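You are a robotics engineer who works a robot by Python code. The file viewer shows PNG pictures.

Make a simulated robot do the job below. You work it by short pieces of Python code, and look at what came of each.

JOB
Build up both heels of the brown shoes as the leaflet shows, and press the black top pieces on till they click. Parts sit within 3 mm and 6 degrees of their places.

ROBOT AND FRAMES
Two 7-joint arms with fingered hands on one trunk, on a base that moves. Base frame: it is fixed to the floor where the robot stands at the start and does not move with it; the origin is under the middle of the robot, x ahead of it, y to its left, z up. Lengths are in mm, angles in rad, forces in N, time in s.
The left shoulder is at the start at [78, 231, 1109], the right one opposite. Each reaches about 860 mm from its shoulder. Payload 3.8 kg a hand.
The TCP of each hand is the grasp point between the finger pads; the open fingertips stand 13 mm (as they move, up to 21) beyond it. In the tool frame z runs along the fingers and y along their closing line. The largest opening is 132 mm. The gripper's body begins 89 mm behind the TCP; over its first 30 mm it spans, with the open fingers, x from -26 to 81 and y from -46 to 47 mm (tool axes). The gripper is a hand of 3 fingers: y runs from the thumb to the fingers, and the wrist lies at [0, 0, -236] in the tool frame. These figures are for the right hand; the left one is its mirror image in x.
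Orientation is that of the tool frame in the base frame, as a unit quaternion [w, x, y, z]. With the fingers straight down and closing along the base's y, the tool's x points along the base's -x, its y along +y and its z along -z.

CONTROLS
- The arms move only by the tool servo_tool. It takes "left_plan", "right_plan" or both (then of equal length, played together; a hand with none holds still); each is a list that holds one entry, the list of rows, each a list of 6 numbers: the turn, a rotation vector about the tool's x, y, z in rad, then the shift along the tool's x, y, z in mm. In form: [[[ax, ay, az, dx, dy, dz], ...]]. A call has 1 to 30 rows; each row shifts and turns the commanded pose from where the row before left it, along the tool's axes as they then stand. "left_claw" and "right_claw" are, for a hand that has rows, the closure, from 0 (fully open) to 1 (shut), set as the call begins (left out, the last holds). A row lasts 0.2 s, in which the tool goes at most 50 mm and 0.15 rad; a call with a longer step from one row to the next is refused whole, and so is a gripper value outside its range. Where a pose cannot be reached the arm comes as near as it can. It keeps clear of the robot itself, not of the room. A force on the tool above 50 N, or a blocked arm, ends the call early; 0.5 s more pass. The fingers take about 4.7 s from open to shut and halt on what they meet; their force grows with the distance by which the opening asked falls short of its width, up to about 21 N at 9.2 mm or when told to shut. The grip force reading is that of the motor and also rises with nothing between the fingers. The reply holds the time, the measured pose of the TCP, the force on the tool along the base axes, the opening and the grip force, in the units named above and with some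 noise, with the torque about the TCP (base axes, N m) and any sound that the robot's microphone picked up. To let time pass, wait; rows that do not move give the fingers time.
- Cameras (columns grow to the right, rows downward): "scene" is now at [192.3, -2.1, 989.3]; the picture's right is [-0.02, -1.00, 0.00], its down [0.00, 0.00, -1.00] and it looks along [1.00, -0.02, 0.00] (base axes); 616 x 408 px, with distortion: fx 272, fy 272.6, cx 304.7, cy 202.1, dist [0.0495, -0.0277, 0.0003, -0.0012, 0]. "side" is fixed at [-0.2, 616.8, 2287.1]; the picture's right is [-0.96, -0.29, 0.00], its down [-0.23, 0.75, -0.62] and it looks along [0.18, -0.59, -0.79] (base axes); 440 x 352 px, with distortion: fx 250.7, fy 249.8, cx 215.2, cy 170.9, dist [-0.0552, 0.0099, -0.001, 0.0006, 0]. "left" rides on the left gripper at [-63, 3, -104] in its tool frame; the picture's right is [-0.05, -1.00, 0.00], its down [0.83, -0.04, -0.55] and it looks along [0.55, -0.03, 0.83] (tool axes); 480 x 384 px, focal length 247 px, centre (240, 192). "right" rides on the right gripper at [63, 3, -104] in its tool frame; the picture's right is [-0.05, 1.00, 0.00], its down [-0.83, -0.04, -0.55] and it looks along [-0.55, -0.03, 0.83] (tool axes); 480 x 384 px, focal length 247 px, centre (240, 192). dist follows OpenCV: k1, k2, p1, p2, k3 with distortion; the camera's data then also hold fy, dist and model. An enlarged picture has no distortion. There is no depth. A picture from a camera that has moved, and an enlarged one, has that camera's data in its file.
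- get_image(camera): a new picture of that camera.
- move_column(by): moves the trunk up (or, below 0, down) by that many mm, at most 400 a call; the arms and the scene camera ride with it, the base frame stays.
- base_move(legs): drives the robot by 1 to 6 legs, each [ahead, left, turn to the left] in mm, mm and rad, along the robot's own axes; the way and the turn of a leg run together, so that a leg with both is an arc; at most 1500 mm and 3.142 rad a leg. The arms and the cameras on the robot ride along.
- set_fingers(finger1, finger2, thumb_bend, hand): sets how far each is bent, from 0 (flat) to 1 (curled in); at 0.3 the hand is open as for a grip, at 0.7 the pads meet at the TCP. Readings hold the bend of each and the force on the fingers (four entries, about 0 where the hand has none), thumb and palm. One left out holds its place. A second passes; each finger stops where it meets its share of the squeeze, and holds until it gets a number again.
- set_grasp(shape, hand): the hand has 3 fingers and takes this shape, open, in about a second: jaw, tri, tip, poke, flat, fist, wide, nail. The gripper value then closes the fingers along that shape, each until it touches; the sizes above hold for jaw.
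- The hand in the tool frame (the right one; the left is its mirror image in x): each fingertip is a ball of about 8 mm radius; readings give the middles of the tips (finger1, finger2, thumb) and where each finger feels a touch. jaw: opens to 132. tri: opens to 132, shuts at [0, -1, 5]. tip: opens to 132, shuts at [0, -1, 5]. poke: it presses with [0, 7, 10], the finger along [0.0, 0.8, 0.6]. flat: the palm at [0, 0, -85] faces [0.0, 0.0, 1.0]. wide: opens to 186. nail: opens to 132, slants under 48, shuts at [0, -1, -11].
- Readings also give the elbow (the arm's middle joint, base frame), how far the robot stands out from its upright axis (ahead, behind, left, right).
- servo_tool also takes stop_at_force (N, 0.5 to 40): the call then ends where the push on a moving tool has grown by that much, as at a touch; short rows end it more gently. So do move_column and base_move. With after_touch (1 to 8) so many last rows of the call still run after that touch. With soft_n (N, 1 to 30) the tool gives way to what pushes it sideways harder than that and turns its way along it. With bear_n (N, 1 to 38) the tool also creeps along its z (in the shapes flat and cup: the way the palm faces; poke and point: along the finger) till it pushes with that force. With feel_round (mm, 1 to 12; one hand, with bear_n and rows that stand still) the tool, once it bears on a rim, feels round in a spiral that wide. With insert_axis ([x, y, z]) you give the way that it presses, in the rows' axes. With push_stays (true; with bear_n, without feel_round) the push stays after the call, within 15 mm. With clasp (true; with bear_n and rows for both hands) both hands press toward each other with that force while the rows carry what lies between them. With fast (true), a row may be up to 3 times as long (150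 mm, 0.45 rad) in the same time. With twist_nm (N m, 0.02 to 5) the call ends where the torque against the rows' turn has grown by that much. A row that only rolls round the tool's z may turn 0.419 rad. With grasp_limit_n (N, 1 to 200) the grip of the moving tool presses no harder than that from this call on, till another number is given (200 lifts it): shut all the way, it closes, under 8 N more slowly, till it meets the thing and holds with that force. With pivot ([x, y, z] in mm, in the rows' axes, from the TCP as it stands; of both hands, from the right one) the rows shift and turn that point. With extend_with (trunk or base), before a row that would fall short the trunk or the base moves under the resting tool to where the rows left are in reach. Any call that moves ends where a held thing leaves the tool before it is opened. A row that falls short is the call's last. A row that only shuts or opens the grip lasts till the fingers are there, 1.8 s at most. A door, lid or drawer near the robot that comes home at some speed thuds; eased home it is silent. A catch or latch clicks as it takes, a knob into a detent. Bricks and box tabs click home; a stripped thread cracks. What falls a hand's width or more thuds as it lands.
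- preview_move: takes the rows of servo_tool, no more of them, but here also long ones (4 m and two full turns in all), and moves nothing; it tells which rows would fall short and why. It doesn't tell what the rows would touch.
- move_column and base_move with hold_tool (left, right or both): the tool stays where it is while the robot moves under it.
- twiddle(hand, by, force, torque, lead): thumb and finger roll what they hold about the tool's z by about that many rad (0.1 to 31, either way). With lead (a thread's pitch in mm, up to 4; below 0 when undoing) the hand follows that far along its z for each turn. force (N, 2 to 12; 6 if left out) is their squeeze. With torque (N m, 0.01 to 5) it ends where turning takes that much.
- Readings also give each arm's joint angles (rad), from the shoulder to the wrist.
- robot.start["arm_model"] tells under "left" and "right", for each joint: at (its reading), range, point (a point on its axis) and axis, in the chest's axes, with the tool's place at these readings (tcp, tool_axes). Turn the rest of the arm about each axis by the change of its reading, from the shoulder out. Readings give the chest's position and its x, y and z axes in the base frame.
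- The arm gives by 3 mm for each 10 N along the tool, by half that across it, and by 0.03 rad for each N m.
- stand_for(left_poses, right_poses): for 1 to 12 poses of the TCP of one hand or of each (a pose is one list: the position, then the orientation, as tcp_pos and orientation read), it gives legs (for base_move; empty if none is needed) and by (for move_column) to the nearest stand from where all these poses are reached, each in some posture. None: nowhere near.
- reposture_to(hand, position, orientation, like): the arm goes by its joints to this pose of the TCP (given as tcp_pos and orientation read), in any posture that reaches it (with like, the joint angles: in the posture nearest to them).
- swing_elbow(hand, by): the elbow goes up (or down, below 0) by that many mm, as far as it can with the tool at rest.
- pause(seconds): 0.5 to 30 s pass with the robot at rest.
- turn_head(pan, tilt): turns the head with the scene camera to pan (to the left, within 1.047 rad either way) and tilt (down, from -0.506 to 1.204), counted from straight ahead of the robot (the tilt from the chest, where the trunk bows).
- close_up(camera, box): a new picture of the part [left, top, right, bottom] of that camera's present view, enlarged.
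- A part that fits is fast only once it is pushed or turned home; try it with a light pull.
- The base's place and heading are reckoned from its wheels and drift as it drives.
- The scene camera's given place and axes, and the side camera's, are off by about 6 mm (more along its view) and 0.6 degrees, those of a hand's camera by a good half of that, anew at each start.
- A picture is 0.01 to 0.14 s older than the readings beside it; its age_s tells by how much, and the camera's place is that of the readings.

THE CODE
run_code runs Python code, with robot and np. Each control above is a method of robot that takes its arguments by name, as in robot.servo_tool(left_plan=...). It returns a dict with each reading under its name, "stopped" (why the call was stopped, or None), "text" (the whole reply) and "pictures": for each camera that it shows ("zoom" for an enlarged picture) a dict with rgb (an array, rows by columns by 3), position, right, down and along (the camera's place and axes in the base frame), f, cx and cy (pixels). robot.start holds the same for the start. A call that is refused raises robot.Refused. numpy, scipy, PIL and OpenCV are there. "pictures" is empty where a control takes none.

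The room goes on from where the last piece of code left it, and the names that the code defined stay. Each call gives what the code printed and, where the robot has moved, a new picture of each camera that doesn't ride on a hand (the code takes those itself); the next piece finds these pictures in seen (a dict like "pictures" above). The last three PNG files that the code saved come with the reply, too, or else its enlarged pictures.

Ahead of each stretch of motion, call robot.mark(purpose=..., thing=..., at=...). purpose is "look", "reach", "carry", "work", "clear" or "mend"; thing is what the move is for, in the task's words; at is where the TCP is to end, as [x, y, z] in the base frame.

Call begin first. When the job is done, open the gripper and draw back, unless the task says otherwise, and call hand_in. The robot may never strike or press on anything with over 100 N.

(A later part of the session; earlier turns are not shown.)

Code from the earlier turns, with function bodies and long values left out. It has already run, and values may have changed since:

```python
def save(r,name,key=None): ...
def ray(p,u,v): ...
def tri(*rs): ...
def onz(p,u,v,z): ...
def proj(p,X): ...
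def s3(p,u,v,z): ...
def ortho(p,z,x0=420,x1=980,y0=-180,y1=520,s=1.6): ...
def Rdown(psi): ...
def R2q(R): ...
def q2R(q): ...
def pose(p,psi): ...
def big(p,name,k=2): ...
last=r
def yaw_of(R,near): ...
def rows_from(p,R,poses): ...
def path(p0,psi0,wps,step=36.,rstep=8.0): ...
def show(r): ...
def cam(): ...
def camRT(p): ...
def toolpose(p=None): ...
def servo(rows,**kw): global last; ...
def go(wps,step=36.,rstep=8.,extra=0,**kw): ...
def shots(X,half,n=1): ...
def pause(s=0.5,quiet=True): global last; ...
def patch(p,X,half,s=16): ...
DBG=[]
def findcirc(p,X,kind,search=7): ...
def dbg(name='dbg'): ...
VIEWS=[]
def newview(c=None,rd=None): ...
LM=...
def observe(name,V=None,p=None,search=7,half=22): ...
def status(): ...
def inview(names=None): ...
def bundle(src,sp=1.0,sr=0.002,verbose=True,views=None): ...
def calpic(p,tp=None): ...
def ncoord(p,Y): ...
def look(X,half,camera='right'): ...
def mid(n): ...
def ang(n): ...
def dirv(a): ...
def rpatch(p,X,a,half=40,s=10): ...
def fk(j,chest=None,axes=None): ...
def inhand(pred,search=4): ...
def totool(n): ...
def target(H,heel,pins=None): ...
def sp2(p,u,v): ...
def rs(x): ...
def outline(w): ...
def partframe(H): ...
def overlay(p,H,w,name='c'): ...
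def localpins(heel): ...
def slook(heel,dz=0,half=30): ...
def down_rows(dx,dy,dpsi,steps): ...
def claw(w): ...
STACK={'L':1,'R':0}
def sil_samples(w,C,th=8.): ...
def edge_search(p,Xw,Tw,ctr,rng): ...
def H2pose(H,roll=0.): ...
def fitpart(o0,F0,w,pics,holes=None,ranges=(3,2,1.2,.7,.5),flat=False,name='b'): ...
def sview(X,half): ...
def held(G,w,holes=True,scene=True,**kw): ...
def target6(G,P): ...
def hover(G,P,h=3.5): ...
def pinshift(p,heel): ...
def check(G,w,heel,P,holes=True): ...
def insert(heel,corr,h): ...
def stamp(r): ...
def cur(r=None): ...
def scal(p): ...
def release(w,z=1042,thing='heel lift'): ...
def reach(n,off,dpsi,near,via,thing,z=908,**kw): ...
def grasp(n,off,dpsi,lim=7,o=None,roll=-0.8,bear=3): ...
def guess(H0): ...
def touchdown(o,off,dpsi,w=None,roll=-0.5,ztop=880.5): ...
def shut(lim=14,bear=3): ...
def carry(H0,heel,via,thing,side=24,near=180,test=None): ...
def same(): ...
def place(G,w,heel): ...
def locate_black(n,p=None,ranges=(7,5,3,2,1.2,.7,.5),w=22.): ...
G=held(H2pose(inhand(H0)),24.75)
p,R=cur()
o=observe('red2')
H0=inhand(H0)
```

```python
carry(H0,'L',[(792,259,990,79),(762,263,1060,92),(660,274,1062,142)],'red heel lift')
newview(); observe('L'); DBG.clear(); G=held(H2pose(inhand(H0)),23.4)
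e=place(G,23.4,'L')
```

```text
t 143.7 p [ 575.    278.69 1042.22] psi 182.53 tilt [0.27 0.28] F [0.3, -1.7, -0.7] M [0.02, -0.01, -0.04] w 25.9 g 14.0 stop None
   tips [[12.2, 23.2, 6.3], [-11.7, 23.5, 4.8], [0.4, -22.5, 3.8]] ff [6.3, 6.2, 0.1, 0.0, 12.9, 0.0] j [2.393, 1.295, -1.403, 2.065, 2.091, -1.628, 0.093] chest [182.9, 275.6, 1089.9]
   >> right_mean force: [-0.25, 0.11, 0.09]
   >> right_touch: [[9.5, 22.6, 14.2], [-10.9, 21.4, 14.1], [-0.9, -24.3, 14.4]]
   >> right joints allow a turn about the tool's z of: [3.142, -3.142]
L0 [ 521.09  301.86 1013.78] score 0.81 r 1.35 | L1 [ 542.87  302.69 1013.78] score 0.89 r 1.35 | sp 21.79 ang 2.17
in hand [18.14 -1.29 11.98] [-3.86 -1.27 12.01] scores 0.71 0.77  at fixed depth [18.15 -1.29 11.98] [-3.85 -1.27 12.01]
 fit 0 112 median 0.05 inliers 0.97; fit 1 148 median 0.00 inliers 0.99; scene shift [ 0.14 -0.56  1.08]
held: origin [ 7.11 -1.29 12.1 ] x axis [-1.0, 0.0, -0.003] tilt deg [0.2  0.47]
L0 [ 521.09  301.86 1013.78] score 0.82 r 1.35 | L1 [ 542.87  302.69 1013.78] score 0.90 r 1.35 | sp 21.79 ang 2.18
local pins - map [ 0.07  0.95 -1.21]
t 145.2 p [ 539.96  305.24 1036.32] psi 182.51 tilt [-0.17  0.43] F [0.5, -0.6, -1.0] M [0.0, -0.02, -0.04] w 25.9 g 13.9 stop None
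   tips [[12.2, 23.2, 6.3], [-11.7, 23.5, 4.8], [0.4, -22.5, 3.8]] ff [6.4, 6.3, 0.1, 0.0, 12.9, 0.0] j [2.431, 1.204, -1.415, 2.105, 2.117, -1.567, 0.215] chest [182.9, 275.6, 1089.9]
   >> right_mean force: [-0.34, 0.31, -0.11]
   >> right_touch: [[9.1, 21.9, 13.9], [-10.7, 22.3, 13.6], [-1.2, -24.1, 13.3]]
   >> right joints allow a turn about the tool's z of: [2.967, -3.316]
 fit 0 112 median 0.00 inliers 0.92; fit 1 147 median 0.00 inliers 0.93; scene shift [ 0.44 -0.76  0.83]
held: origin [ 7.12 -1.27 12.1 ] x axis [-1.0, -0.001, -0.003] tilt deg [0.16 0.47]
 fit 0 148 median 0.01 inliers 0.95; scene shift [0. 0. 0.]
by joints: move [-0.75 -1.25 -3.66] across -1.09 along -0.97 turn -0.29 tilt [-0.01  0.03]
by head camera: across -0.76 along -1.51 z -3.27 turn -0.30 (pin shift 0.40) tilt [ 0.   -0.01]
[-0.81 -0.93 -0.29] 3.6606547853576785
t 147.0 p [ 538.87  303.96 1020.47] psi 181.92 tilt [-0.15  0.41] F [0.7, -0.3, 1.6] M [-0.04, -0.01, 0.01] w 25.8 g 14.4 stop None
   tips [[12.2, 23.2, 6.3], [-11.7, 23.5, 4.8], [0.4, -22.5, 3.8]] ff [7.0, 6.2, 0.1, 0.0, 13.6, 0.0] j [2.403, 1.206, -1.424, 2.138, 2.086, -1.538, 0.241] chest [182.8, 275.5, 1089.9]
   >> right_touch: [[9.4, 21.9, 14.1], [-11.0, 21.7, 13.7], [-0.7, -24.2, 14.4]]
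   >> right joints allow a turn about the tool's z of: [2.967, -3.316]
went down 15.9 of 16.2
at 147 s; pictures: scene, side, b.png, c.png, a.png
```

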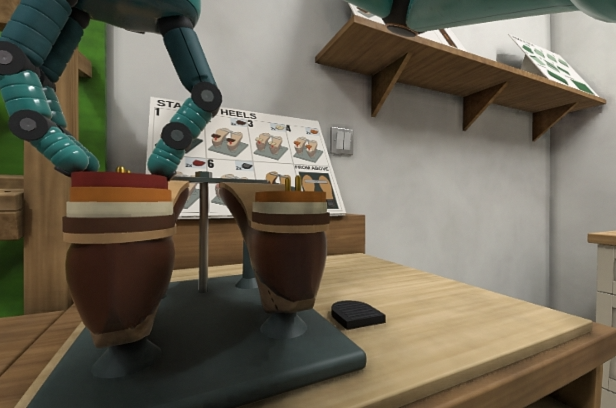

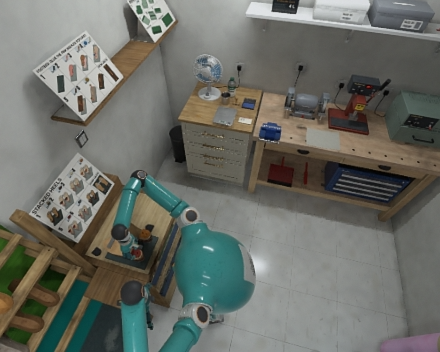

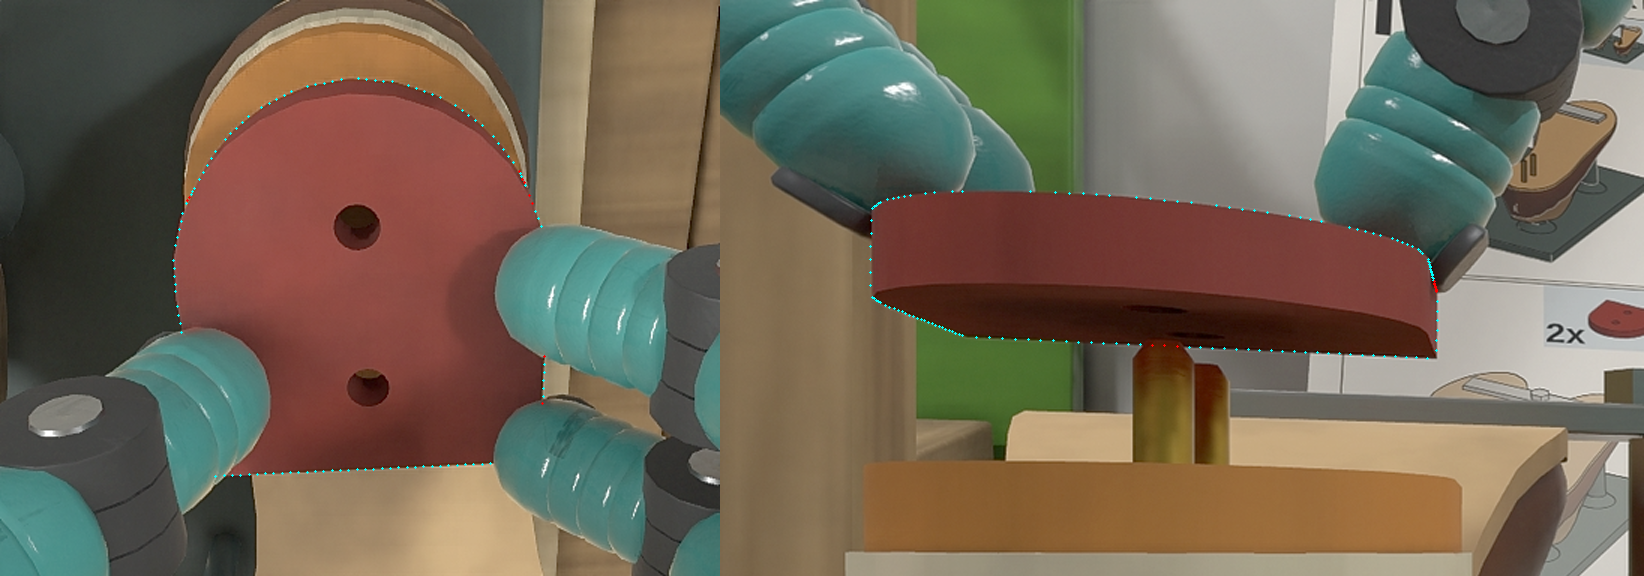

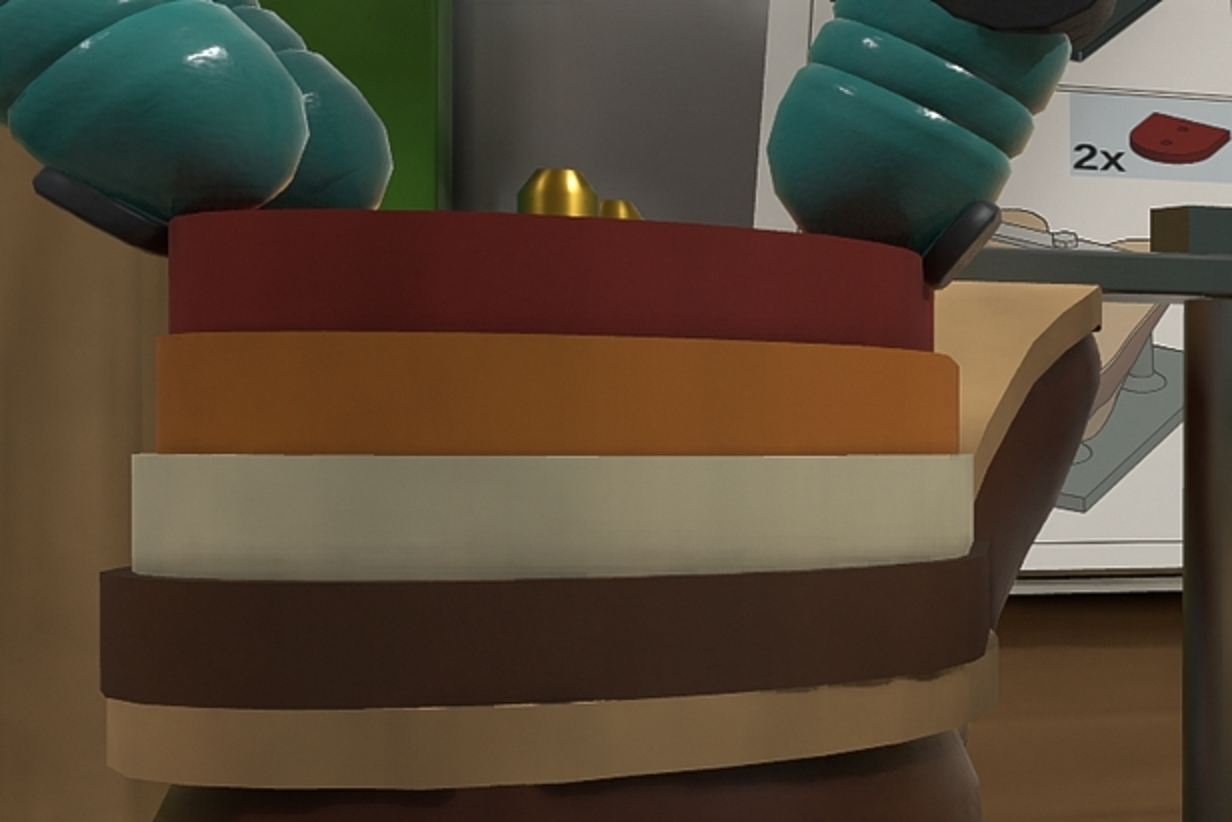

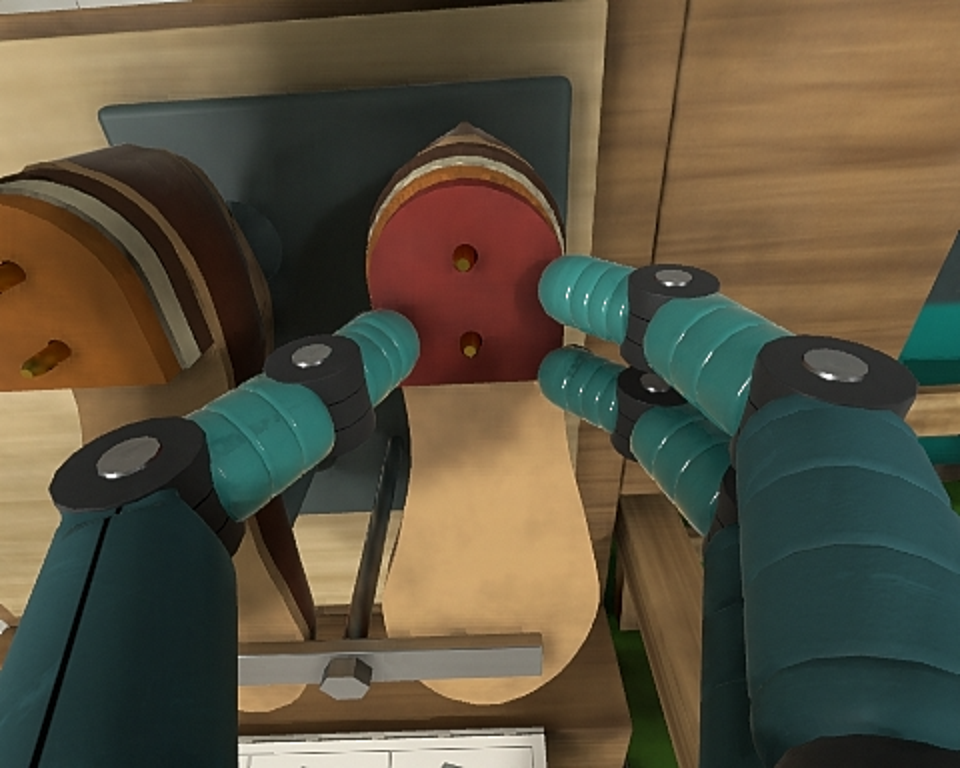

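```python
STACK['L']=4
LM['red10']=np.array([796,88.5,880.5]);LM['red11']=np.array([780.4,104,880.5])
release(36.5,thing='red heel lift')
reach('red1',-1.2,90,225,lambda g,a:[(625,232,1060,198),(750,122,1052,220),(g[0]-2,g[1]+1,975,a)],'second red heel lift',z=912)
newview(); o=observe('red1'); DBG.clear(); big(cam(),'a'); assert len(VIEWS[-1]['obs'])==2
H0=touchdown(o,-1.2,90,None); H0=inhand(H0); 
big(look(cur()[0]-[0,0,10],36),'b')
```

```text
t 148.6 p [ 538.09  303.17 1041.18] psi 181.93 tilt [-0.43 -0.04] F [-0.3, -0.6, -0.2] M [0.01, -0.01, 0.03] w 38.3 g 0.1 stop None
   tips [[11.4, 27.3, 5.0], [-11.5, 27.5, 4.9], [0.1, -28.2, 3.8]] ff [0.0, 0.2, 0.0, 0.0, 0.0, 0.0] j [2.431, 1.203, -1.4, 2.098, 2.131, -1.588, 0.227] chest [182.8, 275.6, 1089.9]
   >> right joints allow a turn about the tool's z of: [2.967, -3.316]
t 151.8 p [789.6   93.13 912.25] psi 225.10 tilt [ 0.17 -0.22] F [-0.4, -0.5, -0.3] M [0.0, -0.01, 0.03] w 38.3 g 0.0 stop None
   tips [[11.4, 27.3, 5.0], [-11.5, 27.5, 4.9], [0.1, -28.2, 3.8]] ff [0.0, 0.0, 0.1, 0.1, 0.0, 0.0] j [1.943, 1.574, -1.496, 1.6, 1.799, -1.482, -1.51] chest [182.6, 275.6, 1090.3]
   >> right_mean force: [0.23, 0.12, -0.62]
   >> right joints allow a turn about the tool's z of: [4.538, -1.396]
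aim [789.05  95.4  880.5 ] 225.18423016737512
red10 [795.93  87.53 880.5 ] score 0.80 r 2.80 | red11 [780.4  102.98 880.5 ] score 0.80 r 2.80 | sp 21.91 ang 135.14
t 154.0 p [786.69  96.94 890.77] psi 225.22 tilt [-0.69  0.56] F [0.2, -0.1, 1.3] M [-0.01, -0.02, 0.03] w 38.3 g 0.1 stop stopped in row 9 (right hand): the force on the tool changed by as much as was asked; the commanded pose now lies on the row's line, as far along as the tool got
   tips [[11.4, 27.3, 5.0], [-11.5, 27.5, 4.9], [0.1, -28.2, 3.8]] ff [0.0, 0.0, 0.1, 0.0, 0.9, 0.0] j [1.897, 1.564, -1.497, 1.606, 1.803, -1.435, -1.51] chest [182.7, 275.6, 1090.3]
   >> right_touch: [-, -, [-0.4, -27.1, 13.5]]
   >> right joints allow a turn about the tool's z of: [4.538, -1.396]
   >> stopped in row 9 (right hand): the force on the tool changed by as much as was asked; the commanded pose now lies on the row's line, as far along as the tool got
in hand [  0.79 -12.55  11.72] [ 0.79  9.45 12.07] scores 0.77 0.77  at fixed depth [  1.64 -12.29  10.06] [ 1.63  9.37 10.4 ]
at 154 s; pictures: scene, side, a.png, b.png
```

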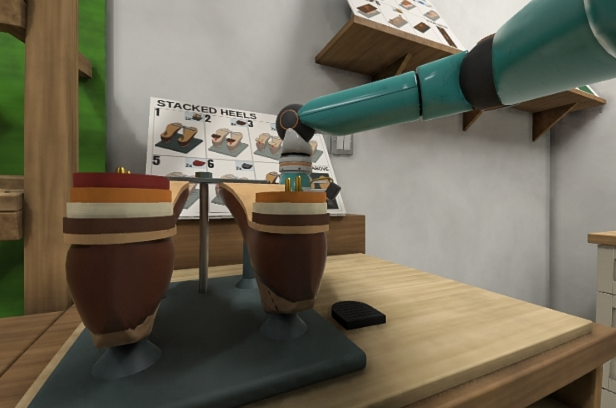

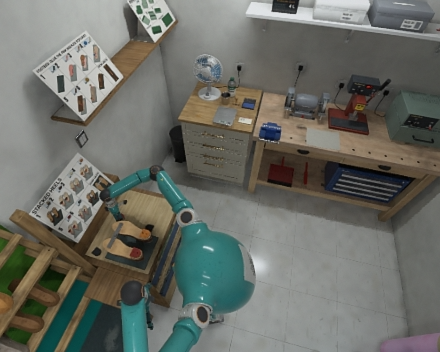

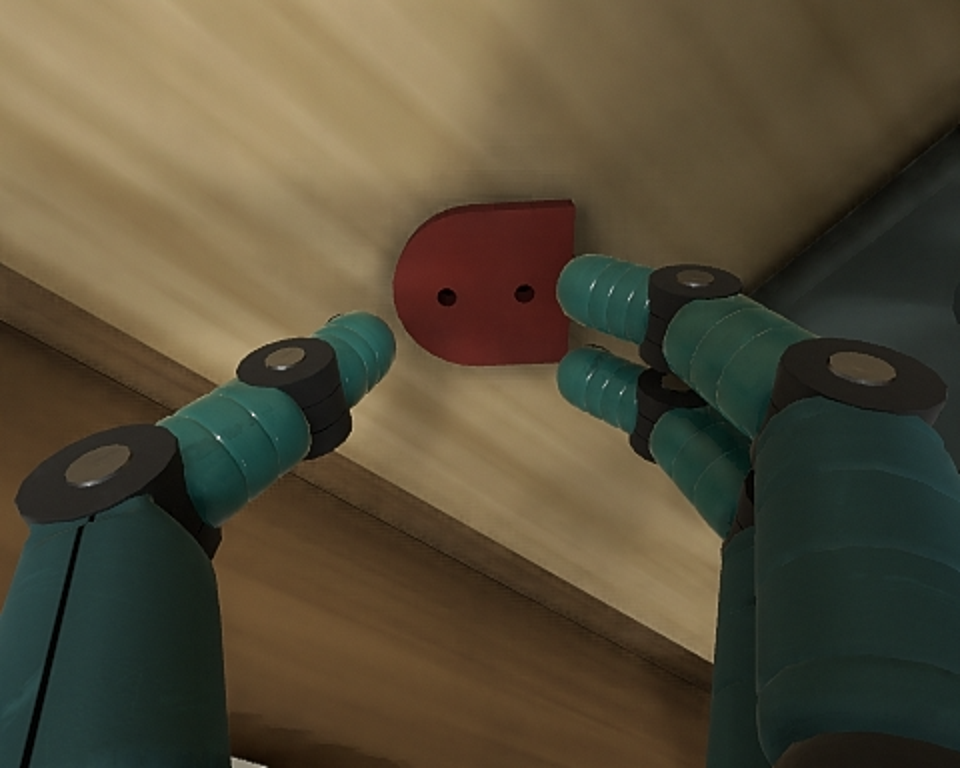

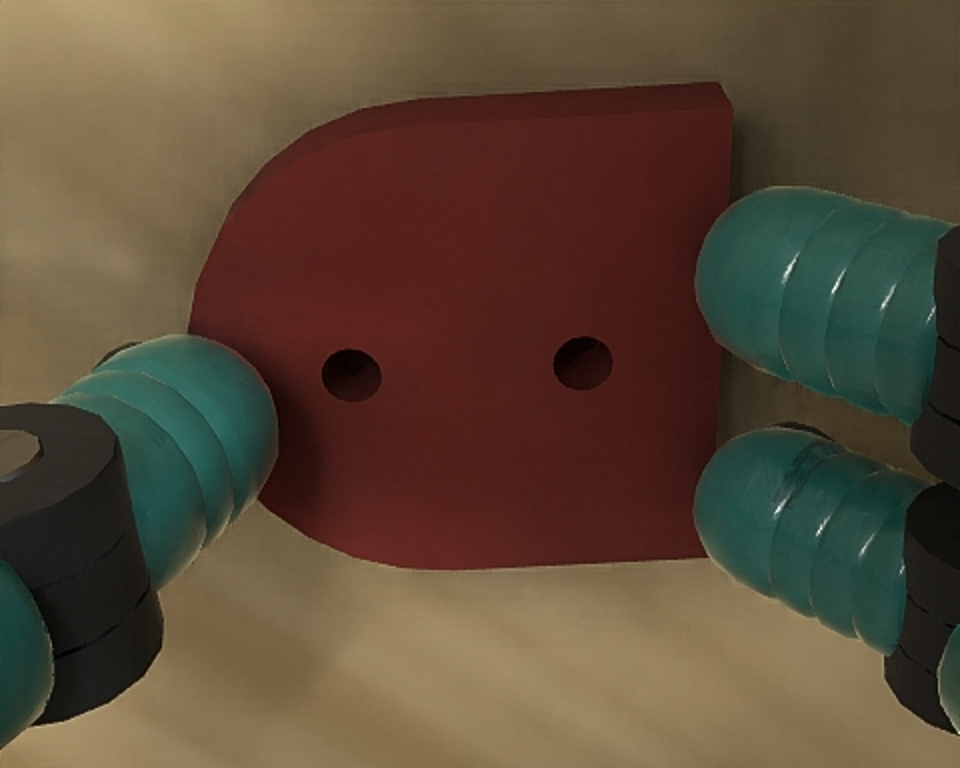

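```python
shut(); H0=inhand(H0); big(look(cur()[0]-[0,0,10],36),'a'); assert last['right_finger forces'][4]>9 and H0[0,2]<13
carry(H0,'R',[(775,92,975,216),(690,90,1046,172),(590,122,1050,122)],'second red heel lift',side=[-42,0,0],near=92,test=same)
newview(); observe('R'); DBG.clear(); G=held(H2pose(inhand(H0)),23.4); big(cam(),'c')
```

```text
t 155.8 p [787.35  96.8  891.26] psi 225.12 tilt [-0.63  0.6 ] F [0.1, -0.2, 2.3] M [0.02, 0.01, 0.0] w 31.9 g 13.7 stop None
   tips [[12.0, 24.3, 5.2], [-12.4, 24.2, 5.0], [-0.3, -25.0, 3.3]] ff [6.9, 5.9, 0.0, 0.0, 13.9, 0.0] j [1.897, 1.564, -1.496, 1.604, 1.803, -1.435, -1.51] chest [182.6, 275.6, 1090.3]
   >> right_mean force: [0.31, -0.24, 3.28]
   >> right_touch: [[11.4, 22.9, 13.4], [-12.4, 22.5, 13.9], [0.7, -26.8, 13.7]]
   >> right joints allow a turn about the tool's z of: [4.538, -1.396]
in hand [  0.73 -12.02  11.69] [ 0.79  9.97 12.03] scores 0.75 0.75  at fixed depth [  0.71 -12.03  11.72] [ 0.77  9.98 12.07]
t 156.7 p [787.54  96.3  908.32] psi 225.10 tilt [-0.6   0.64] F [-0.3, 0.4, -0.4] M [0.03, -0.03, -0.01] w 31.9 g 14.2 stop None
   tips [[12.0, 24.3, 5.2], [-12.4, 24.2, 5.0], [-0.3, -25.0, 3.3]] ff [6.7, 5.9, 0.0, 0.1, 13.5, 0.1] j [1.92, 1.571, -1.477, 1.597, 1.812, -1.477, -1.513] chest [182.8, 275.6, 1090.3]
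   >> right_touch: [[11.5, 22.5, 13.6], [-11.6, 23.5, 13.4], [-0.2, -27.3, 14.1]]
   >> right joints allow a turn about the tool's z of: [4.538, -1.396]
in hand [  0.74 -12.    11.75] [ 0.79  9.99 12.1 ] scores 0.71 0.72  at fixed depth [  0.77 -11.99  11.69] [ 0.82  9.99 12.03]
t 160.8 p [ 539.8   146.44 1043.94] psi 92.10 tilt [ 0.15 -0.23] F [-0.4, -0.5, 0.1] M [0.01, 0.0, 0.01] w 31.9 g 13.8 stop None
   tips [[12.0, 24.3, 5.2], [-12.4, 24.2, 5.0], [-0.3, -25.0, 3.3]] ff [6.8, 5.8, 0.1, 0.1, 13.2, 0.0] j [2.351, 1.747, -1.278, 2.356, 2.201, -1.731, 1.55] chest [182.9, 275.6, 1089.9]
   >> right_mean force: [-0.53, 0.45, -0.25]
   >> right_touch: [[10.4, 23.1, 13.8], [-11.5, 22.3, 14.3], [-0.1, -26.6, 13.8]]
   >> right joints allow a turn about the tool's z of: [1.396, -4.538]
R0 [ 526.01  190.29 1013.79] score 0.80 r 1.35 | R1 [ 547.81  191.1  1013.78] score 0.82 r 1.35 | sp 21.82 ang 2.12
in hand [  0.65 -11.99  11.55] [ 0.69 10.   11.89] scores 0.52 0.54  at fixed depth [  0.57 -12.01  11.69] [ 0.61 10.01 12.03]
 fit 0 109 median 0.10 inliers 0.97; fit 1 131 median 0.01 inliers 0.95; scene shift [-0.54 -0.89  0.65]
held: origin [ 0.73 -0.99 11.64] x axis [0.003, 1.0, 0.016] tilt deg [0.   0.92]
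at 161 s; pictures: scene, side, a.png, b.png, c.png
```

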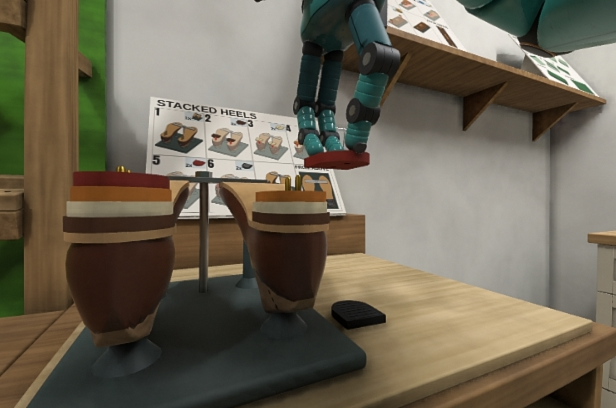

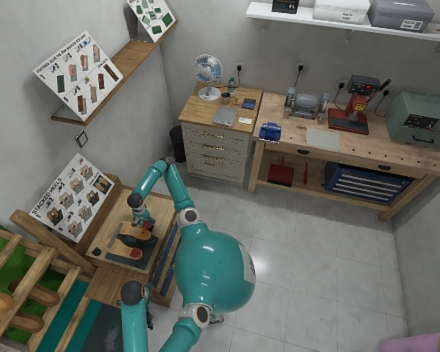

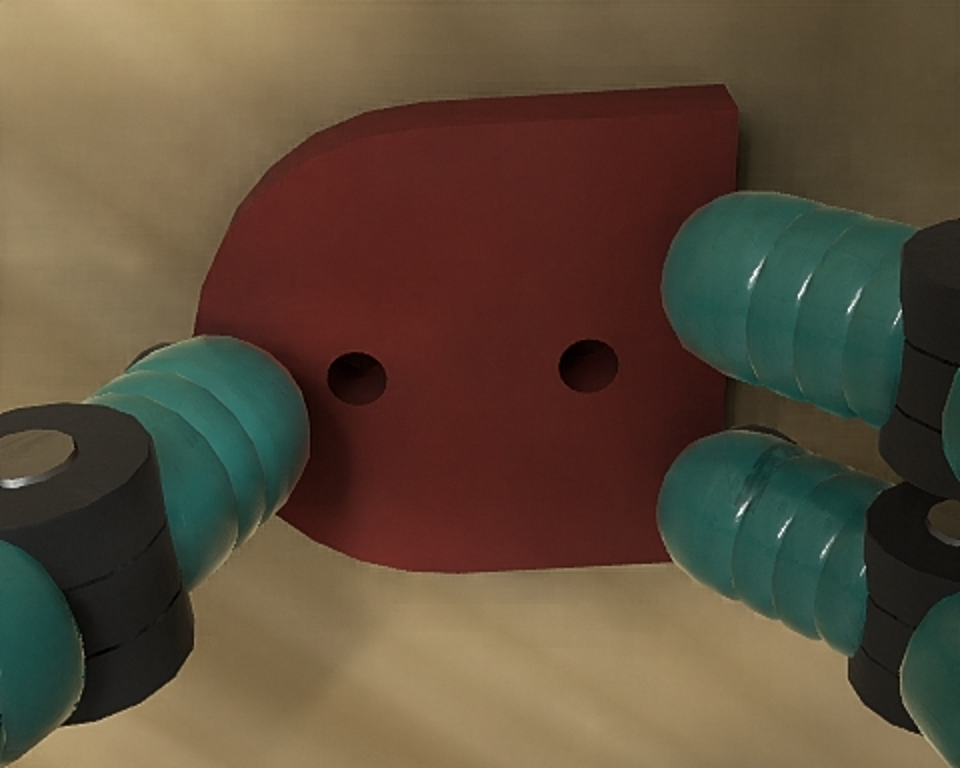

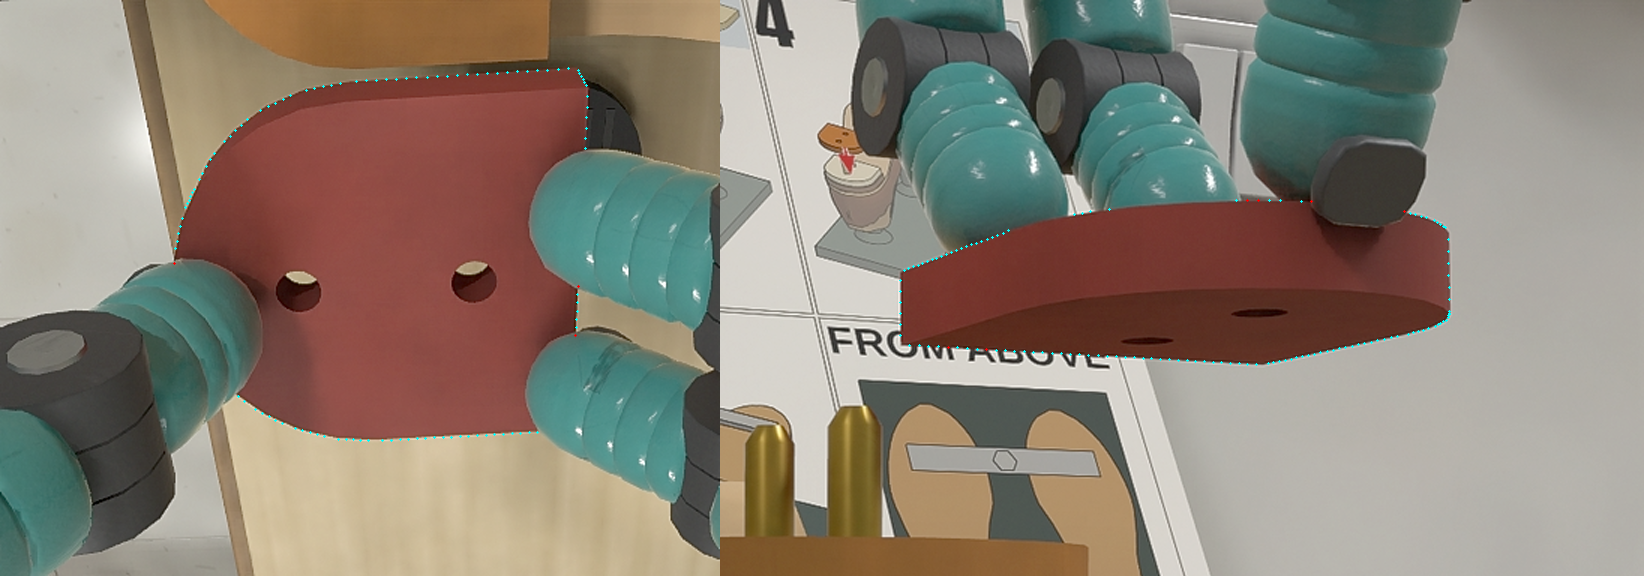

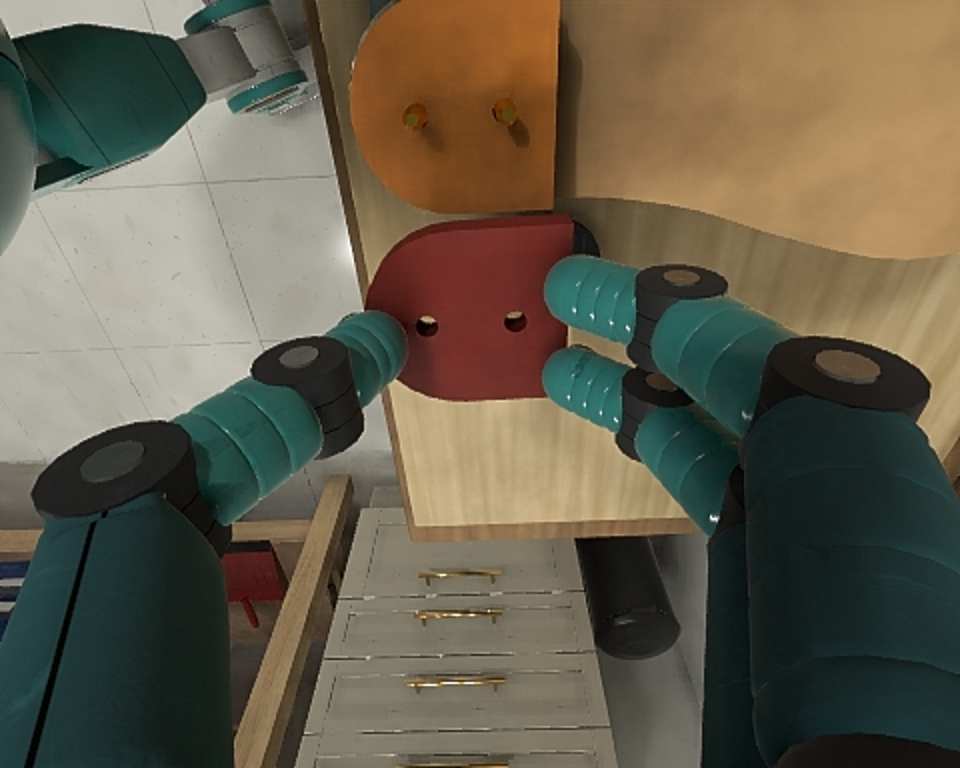

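```python
e=place(G,23.4,'R')
```

```text
R0 [ 526.01  190.29 1013.79] score 0.79 r 1.35 | R1 [ 547.82  191.1  1013.78] score 0.82 r 1.35 | sp 21.82 ang 2.12
local pins - map [ 0.47  0.94 -1.04]
t 162.3 p [ 536.87  189.83 1036.04] psi 92.20 tilt [0.64 0.09] F [0.4, -0.7, 0.1] M [-0.01, -0.01, 0.02] w 31.9 g 13.7 stop None
   tips [[12.0, 24.3, 5.2], [-12.4, 24.2, 5.0], [-0.3, -25.0, 3.3]] ff [6.8, 5.8, 0.0, 0.0, 13.2, 0.0] j [2.403, 1.597, -1.351, 2.34, 2.169, -1.653, 1.658] chest [183.0, 275.7, 1089.3]
   >> right_mean force: [-0.11, -0.08, 0.09]
   >> right_touch: [[11.0, 22.1, 14.0], [-11.8, 22.6, 14.3], [-0.3, -27.2, 14.0]]
   >> right joints allow a turn about the tool's z of: [1.396, -4.887]
 fit 0 109 median 0.01 inliers 0.97; fit 1 127 median 0.00 inliers 0.97; scene shift [-0.21 -0.87  0.62]
held: origin [ 0.71 -1.   11.98] x axis [0.003, 1.0, 0.016] tilt deg [0.1  0.91]
 fit 0 125 median 0.01 inliers 0.98; scene shift [0. 0. 0.]
by joints: move [ 0.93  0.08 -3.31] across 0.38 along 0.85 turn -0.25 tilt [0.27 0.04]
by head camera: across 0.40 along 0.68 z -2.90 turn -0.07 (pin shift 0.16) tilt [0.27 0.06]
[ 0.94  0.1  -0.25] 3.31025669031294
t 164.5 p [ 537.76  190.32 1020.62] psi 91.76 tilt [0.75 0.03] F [0.2, 1.3, 2.1] M [0.05, -0.04, 0.03] w 31.7 g 13.9 stop stopped in row 8 (right hand): the force on the tool changed by as much as was asked; the commanded pose now lies on the row's line, as far along as the tool got
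   tips [[12.0, 24.3, 5.2], [-12.4, 24.2, 5.0], [-0.3, -25.0, 3.3]] ff [7.1, 6.0, 0.0, 0.0, 13.6, 0.0] j [2.37, 1.599, -1.363, 2.368, 2.131, -1.62, 1.672] chest [182.3, 275.4, 1088.6]
   >> right_touch: [[11.4, 22.5, 13.8], [-11.9, 22.8, 14.1], [0.0, -27.2, 13.9]]
   >> right joints allow a turn about the tool's z of: [1.396, -4.712]
   >> stopped in row 8 (right hand): the force on the tool changed by as much as was asked; the commanded pose now lies on the row's line, as far along as the tool got
went down 15.4 of 15.8
at 164 s; pictures: scene, side, b.png, c.png, a.png
```

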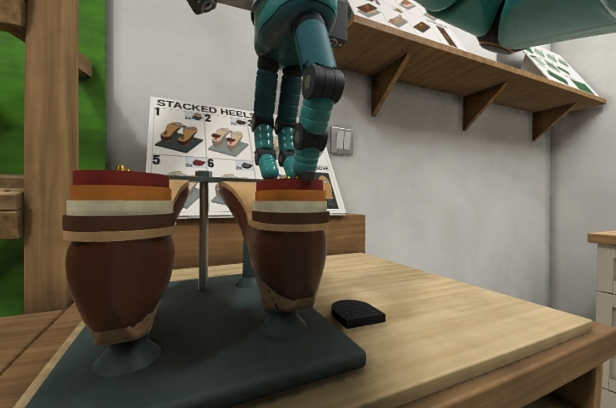

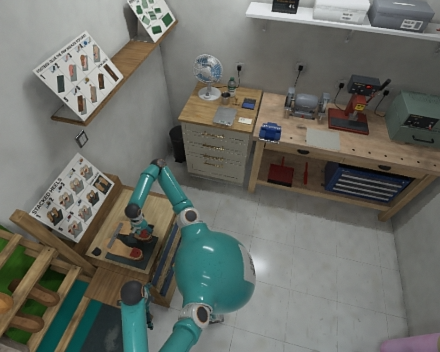

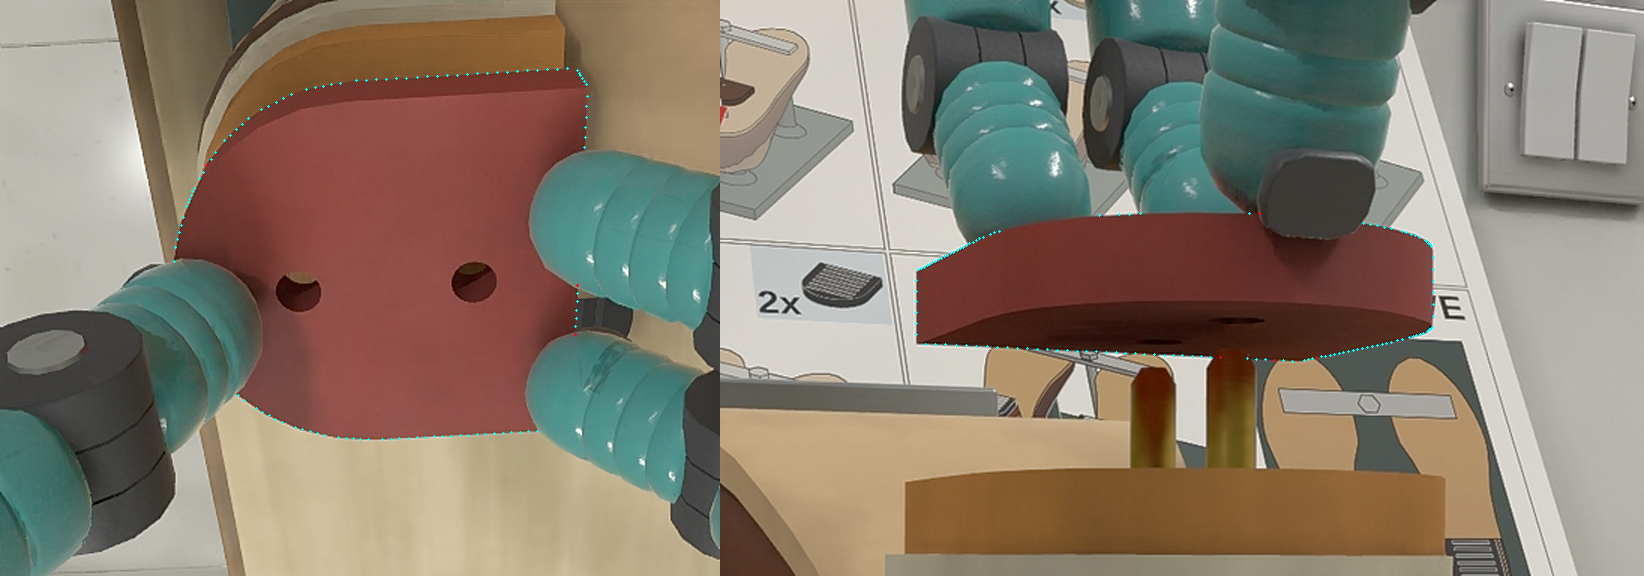

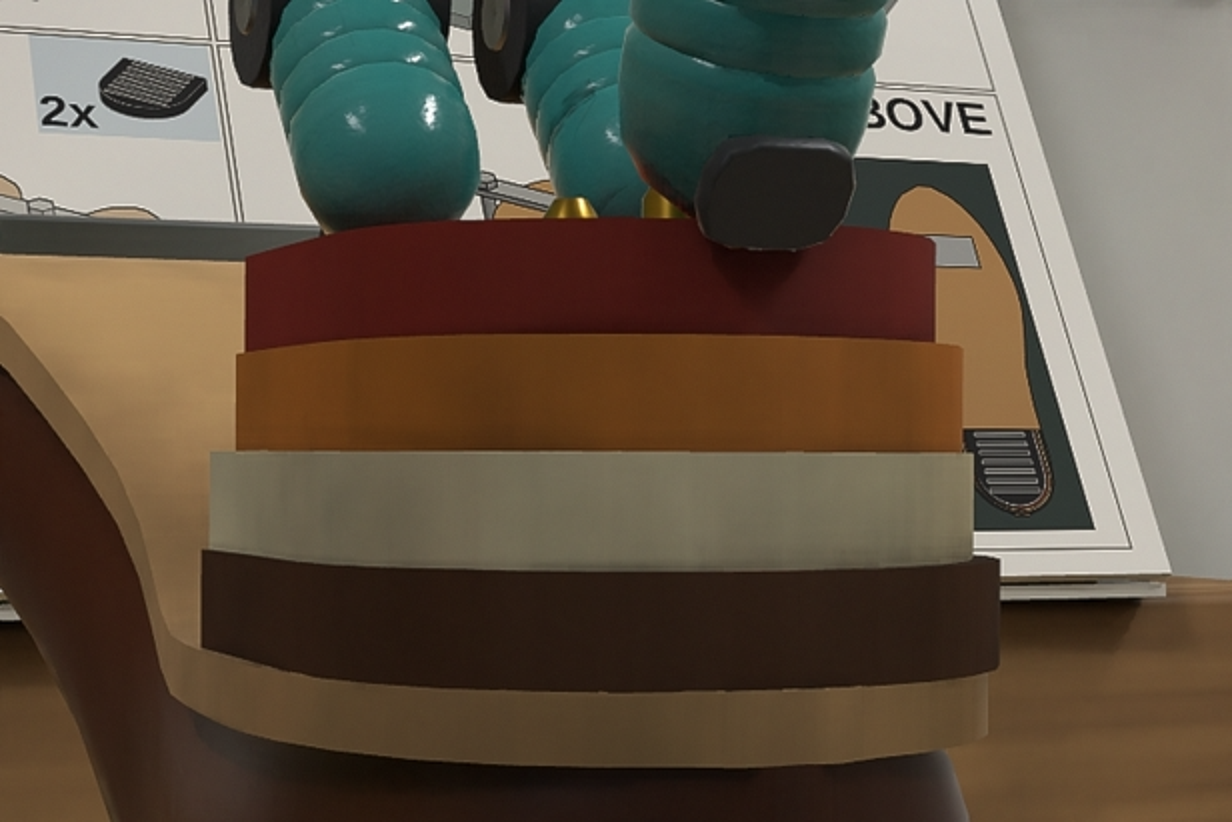

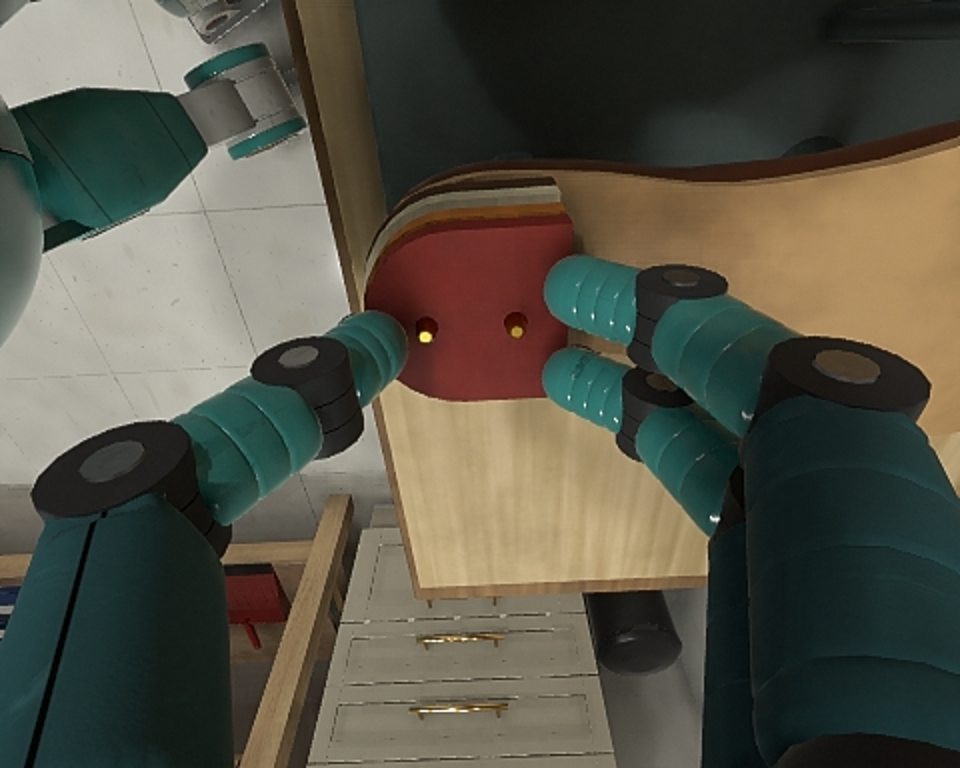

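```python
STACK['R']=4
newview(); observe('R',search=3); DBG.clear()
release(37,thing='second red heel lift')
reach('bk1',-.5,90,269,lambda g,a:[(558,140,1046,160),(578,103,1020,240),(g[0],g[1]-1,960,a)],'black top piece',z=912)
big(cam(),'a'); o=locate_black('bk1',ranges=(4,3,2,1.2,.7,.5))
```

```text
R0 [ 525.94  190.56 1013.79] score 0.84 r 1.35 | R1 [ 547.81  191.4  1013.78] score 0.85 r 1.35 | sp 21.89 ang 2.21
t 165.9 p [ 536.92  190.48 1042.52] psi 91.78 tilt [0.12 0.19] F [-0.2, -0.1, -0.8] M [0.01, 0.01, 0.01] w 39.0 g 0.0 stop None
   tips [[12.1, 26.8, 5.2], [-12.1, 27.2, 4.8], [-0.1, -28.0, 4.3]] ff [0.0, 0.0, 0.0, 0.1, 0.0, 0.1] j [2.4, 1.593, -1.332, 2.32, 2.187, -1.67, 1.66] chest [182.3, 275.4, 1088.7]
   >> right joints allow a turn about the tool's z of: [1.396, -4.887]
t 171.4 p [582.69 106.81 911.42] psi 269.10 tilt [ 0.1  -0.04] F [0.2, 0.6, 0.4] M [0.01, -0.01, 0.02] w 37.9 g 0.0 stop None
   tips [[12.1, 26.8, 5.2], [-12.1, 27.2, 4.8], [-0.1, -28.0, 4.3]] ff [0.1, 0.0, 0.1, 0.0, 0.0, 0.0] j [1.794, 1.89, -1.239, 2.431, 1.826, -1.429, -1.754] chest [182.3, 275.4, 1088.7]
   >> right_mean force: [0.7, 0.06, -0.56]
   >> right joints allow a turn about the tool's z of: [4.712, -1.222]
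aim [581.99 105.12 880.3 ] 269.2419382661302
 fit 0 127 median 0.01 inliers 0.98; scene shift [0. 0. 0.]
bk1 [580.11 104.98 880.3 ] 179.34019295768485
at 171 s; pictures: scene, side, a.png, b.png
```

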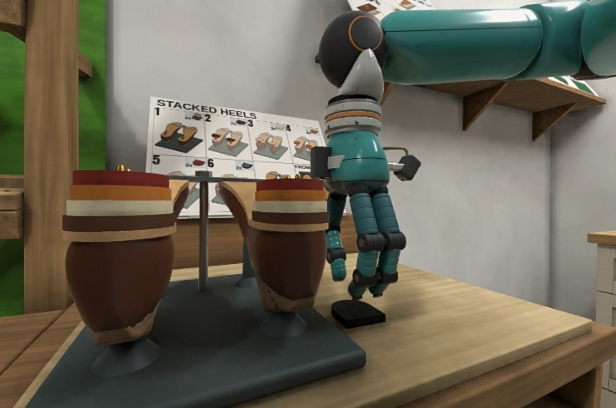

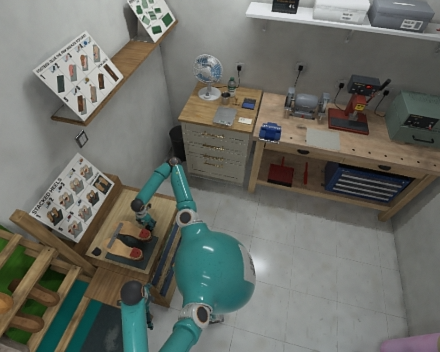

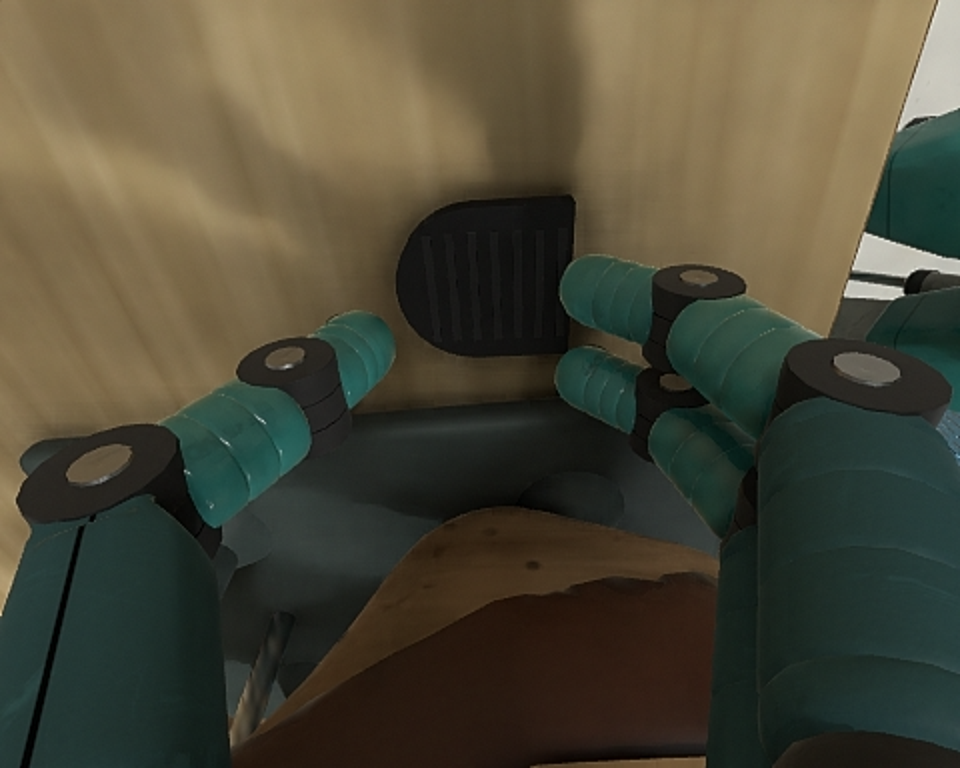

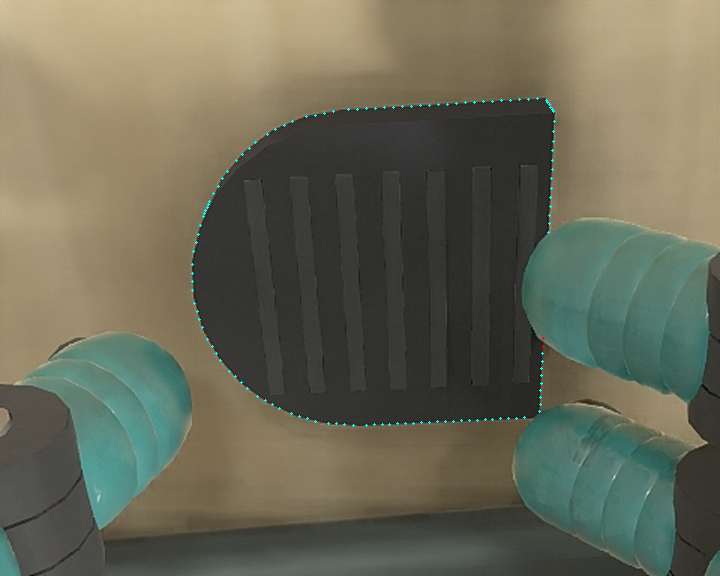

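```python
def G2H(G): return np.array([G[0]-11*G[1][:,0],G[0]+11*G[1][:,0]])
H0=touchdown(o,-.5,90,None); G=held(H2pose(H0),22.,holes=False,scene=False,flat=True); assert 9<G[0][2]<12.5
shut(); G=held(G,22.,holes=False,scene=False,flat=True); assert last['right_finger forces'][4]>9 and G[0][2]<13
H0=G2H(G)
carry(H0,'R',[(579,102,965,268),(574,102,1025,240),(556,125,1048,160)],'black top piece',side=[-42,0,0],near=92)
newview(); observe('R'); dbg(); G=held(G,22.,holes=False)
t,R=cur(); p=sview(t+R@G[0]-[0,0,8],22); big(((p['rgb']/255.)**.45*255).astype(np.uint8),'c')
```

```text
t 173.7 p [578.91 104.31 891.9 ] psi 269.39 tilt [-0.34  0.28] F [0.4, -0.1, 1.2] M [-0.01, -0.05, 0.0] w 37.9 g 0.0 stop stopped in row 9 (right hand): the force on the tool changed by as much as was asked; the commanded pose now lies on the row's line, as far along as the tool got
   tips [[12.1, 26.8, 5.2], [-12.1, 27.2, 4.8], [-0.1, -28.0, 4.3]] ff [0.1, 0.0, 0.0, 0.0, 1.2, 0.1] j [1.744, 1.895, -1.265, 2.45, 1.778, -1.372, -1.758] chest [182.3, 275.4, 1088.7]
   >> right_touch: [-, -, [-0.1, -28.0, 13.2]]
   >> right joints allow a turn about the tool's z of: [4.712, -1.222]
   >> stopped in row 9 (right hand): the force on the tool changed by as much as was asked; the commanded pose now lies on the row's line, as far along as the tool got
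 fit 0 110 median 0.00 inliers 0.99; scene shift [0. 0. 0.]
held: origin [-0.33 -2.45 10.91] x axis [-0.001, 1.0, 0.006] tilt deg [0.01 0.34]
t 175.5 p [578.41 104.17 891.6 ] psi 269.40 tilt [-0.48  0.34] F [0.8, 1.7, 3.6] M [-0.02, -0.04, 0.03] w 29.1 g 14.1 stop None
   tips [[11.9, 23.4, 5.1], [-12.5, 23.8, 5.0], [0.0, -24.3, 4.3]] ff [6.0, 5.9, 0.0, 0.0, 13.9, 0.0] j [1.742, 1.897, -1.265, 2.45, 1.78, -1.37, -1.761] chest [182.3, 275.6, 1088.7]
   >> right_mean force: [1.02, 0.81, 2.39]
   >> right_touch: [[11.8, 21.7, 14.5], [-10.3, 22.5, 14.4], [-0.6, -27.7, 14.1]]
   >> right joints allow a turn about the tool's z of: [4.712, -1.222]
 fit 0 97 median 0.01 inliers 0.99; scene shift [0. 0. 0.]
held: origin [-0.34 -2.04 11.28] x axis [0.001, 1.0, 0.006] tilt deg [0.01 0.34]
t 181.4 p [ 538.84  147.36 1042.31] psi 92.04 tilt [-0.36 -0.28] F [-0.3, -0.4, 0.0] M [0.01, 0.0, 0.02] w 29.1 g 13.8 stop None
   tips [[11.9, 23.4, 5.1], [-12.5, 23.8, 5.0], [0.0, -24.3, 4.3]] ff [5.9, 6.1, 0.0, 0.0, 12.9, 0.0] j [2.196, 1.731, -1.101, 2.349, 2.21, -1.758, 1.573] chest [182.7, 276.0, 1086.9]
   >> right_mean force: [-0.16, 0.07, 0.34]
   >> right_touch: [[11.0, 21.9, 14.4], [-10.5, 22.3, 14.7], [-1.7, -27.1, 13.8]]
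   >> right joints allow a turn about the tool's z of: [1.396, -4.712]
R0 [ 525.14  190.26 1013.79] score 0.88 r 1.35 | R1 [ 547.01  191.1  1013.78] score 0.88 r 1.35 | sp 21.89 ang 2.20
 fit 0 95 median 0.01 inliers 1.00; fit 1 107 median 0.01 inliers 0.91; scene shift [-1.06 -0.53 -0.48]
held: origin [-0.34 -2.03 11.28] x axis [0.003, 1.0, 0.006] tilt deg [-0.2   0.32]
at 181 s; pictures: scene, side, dbg.png, b.png, c.png
```

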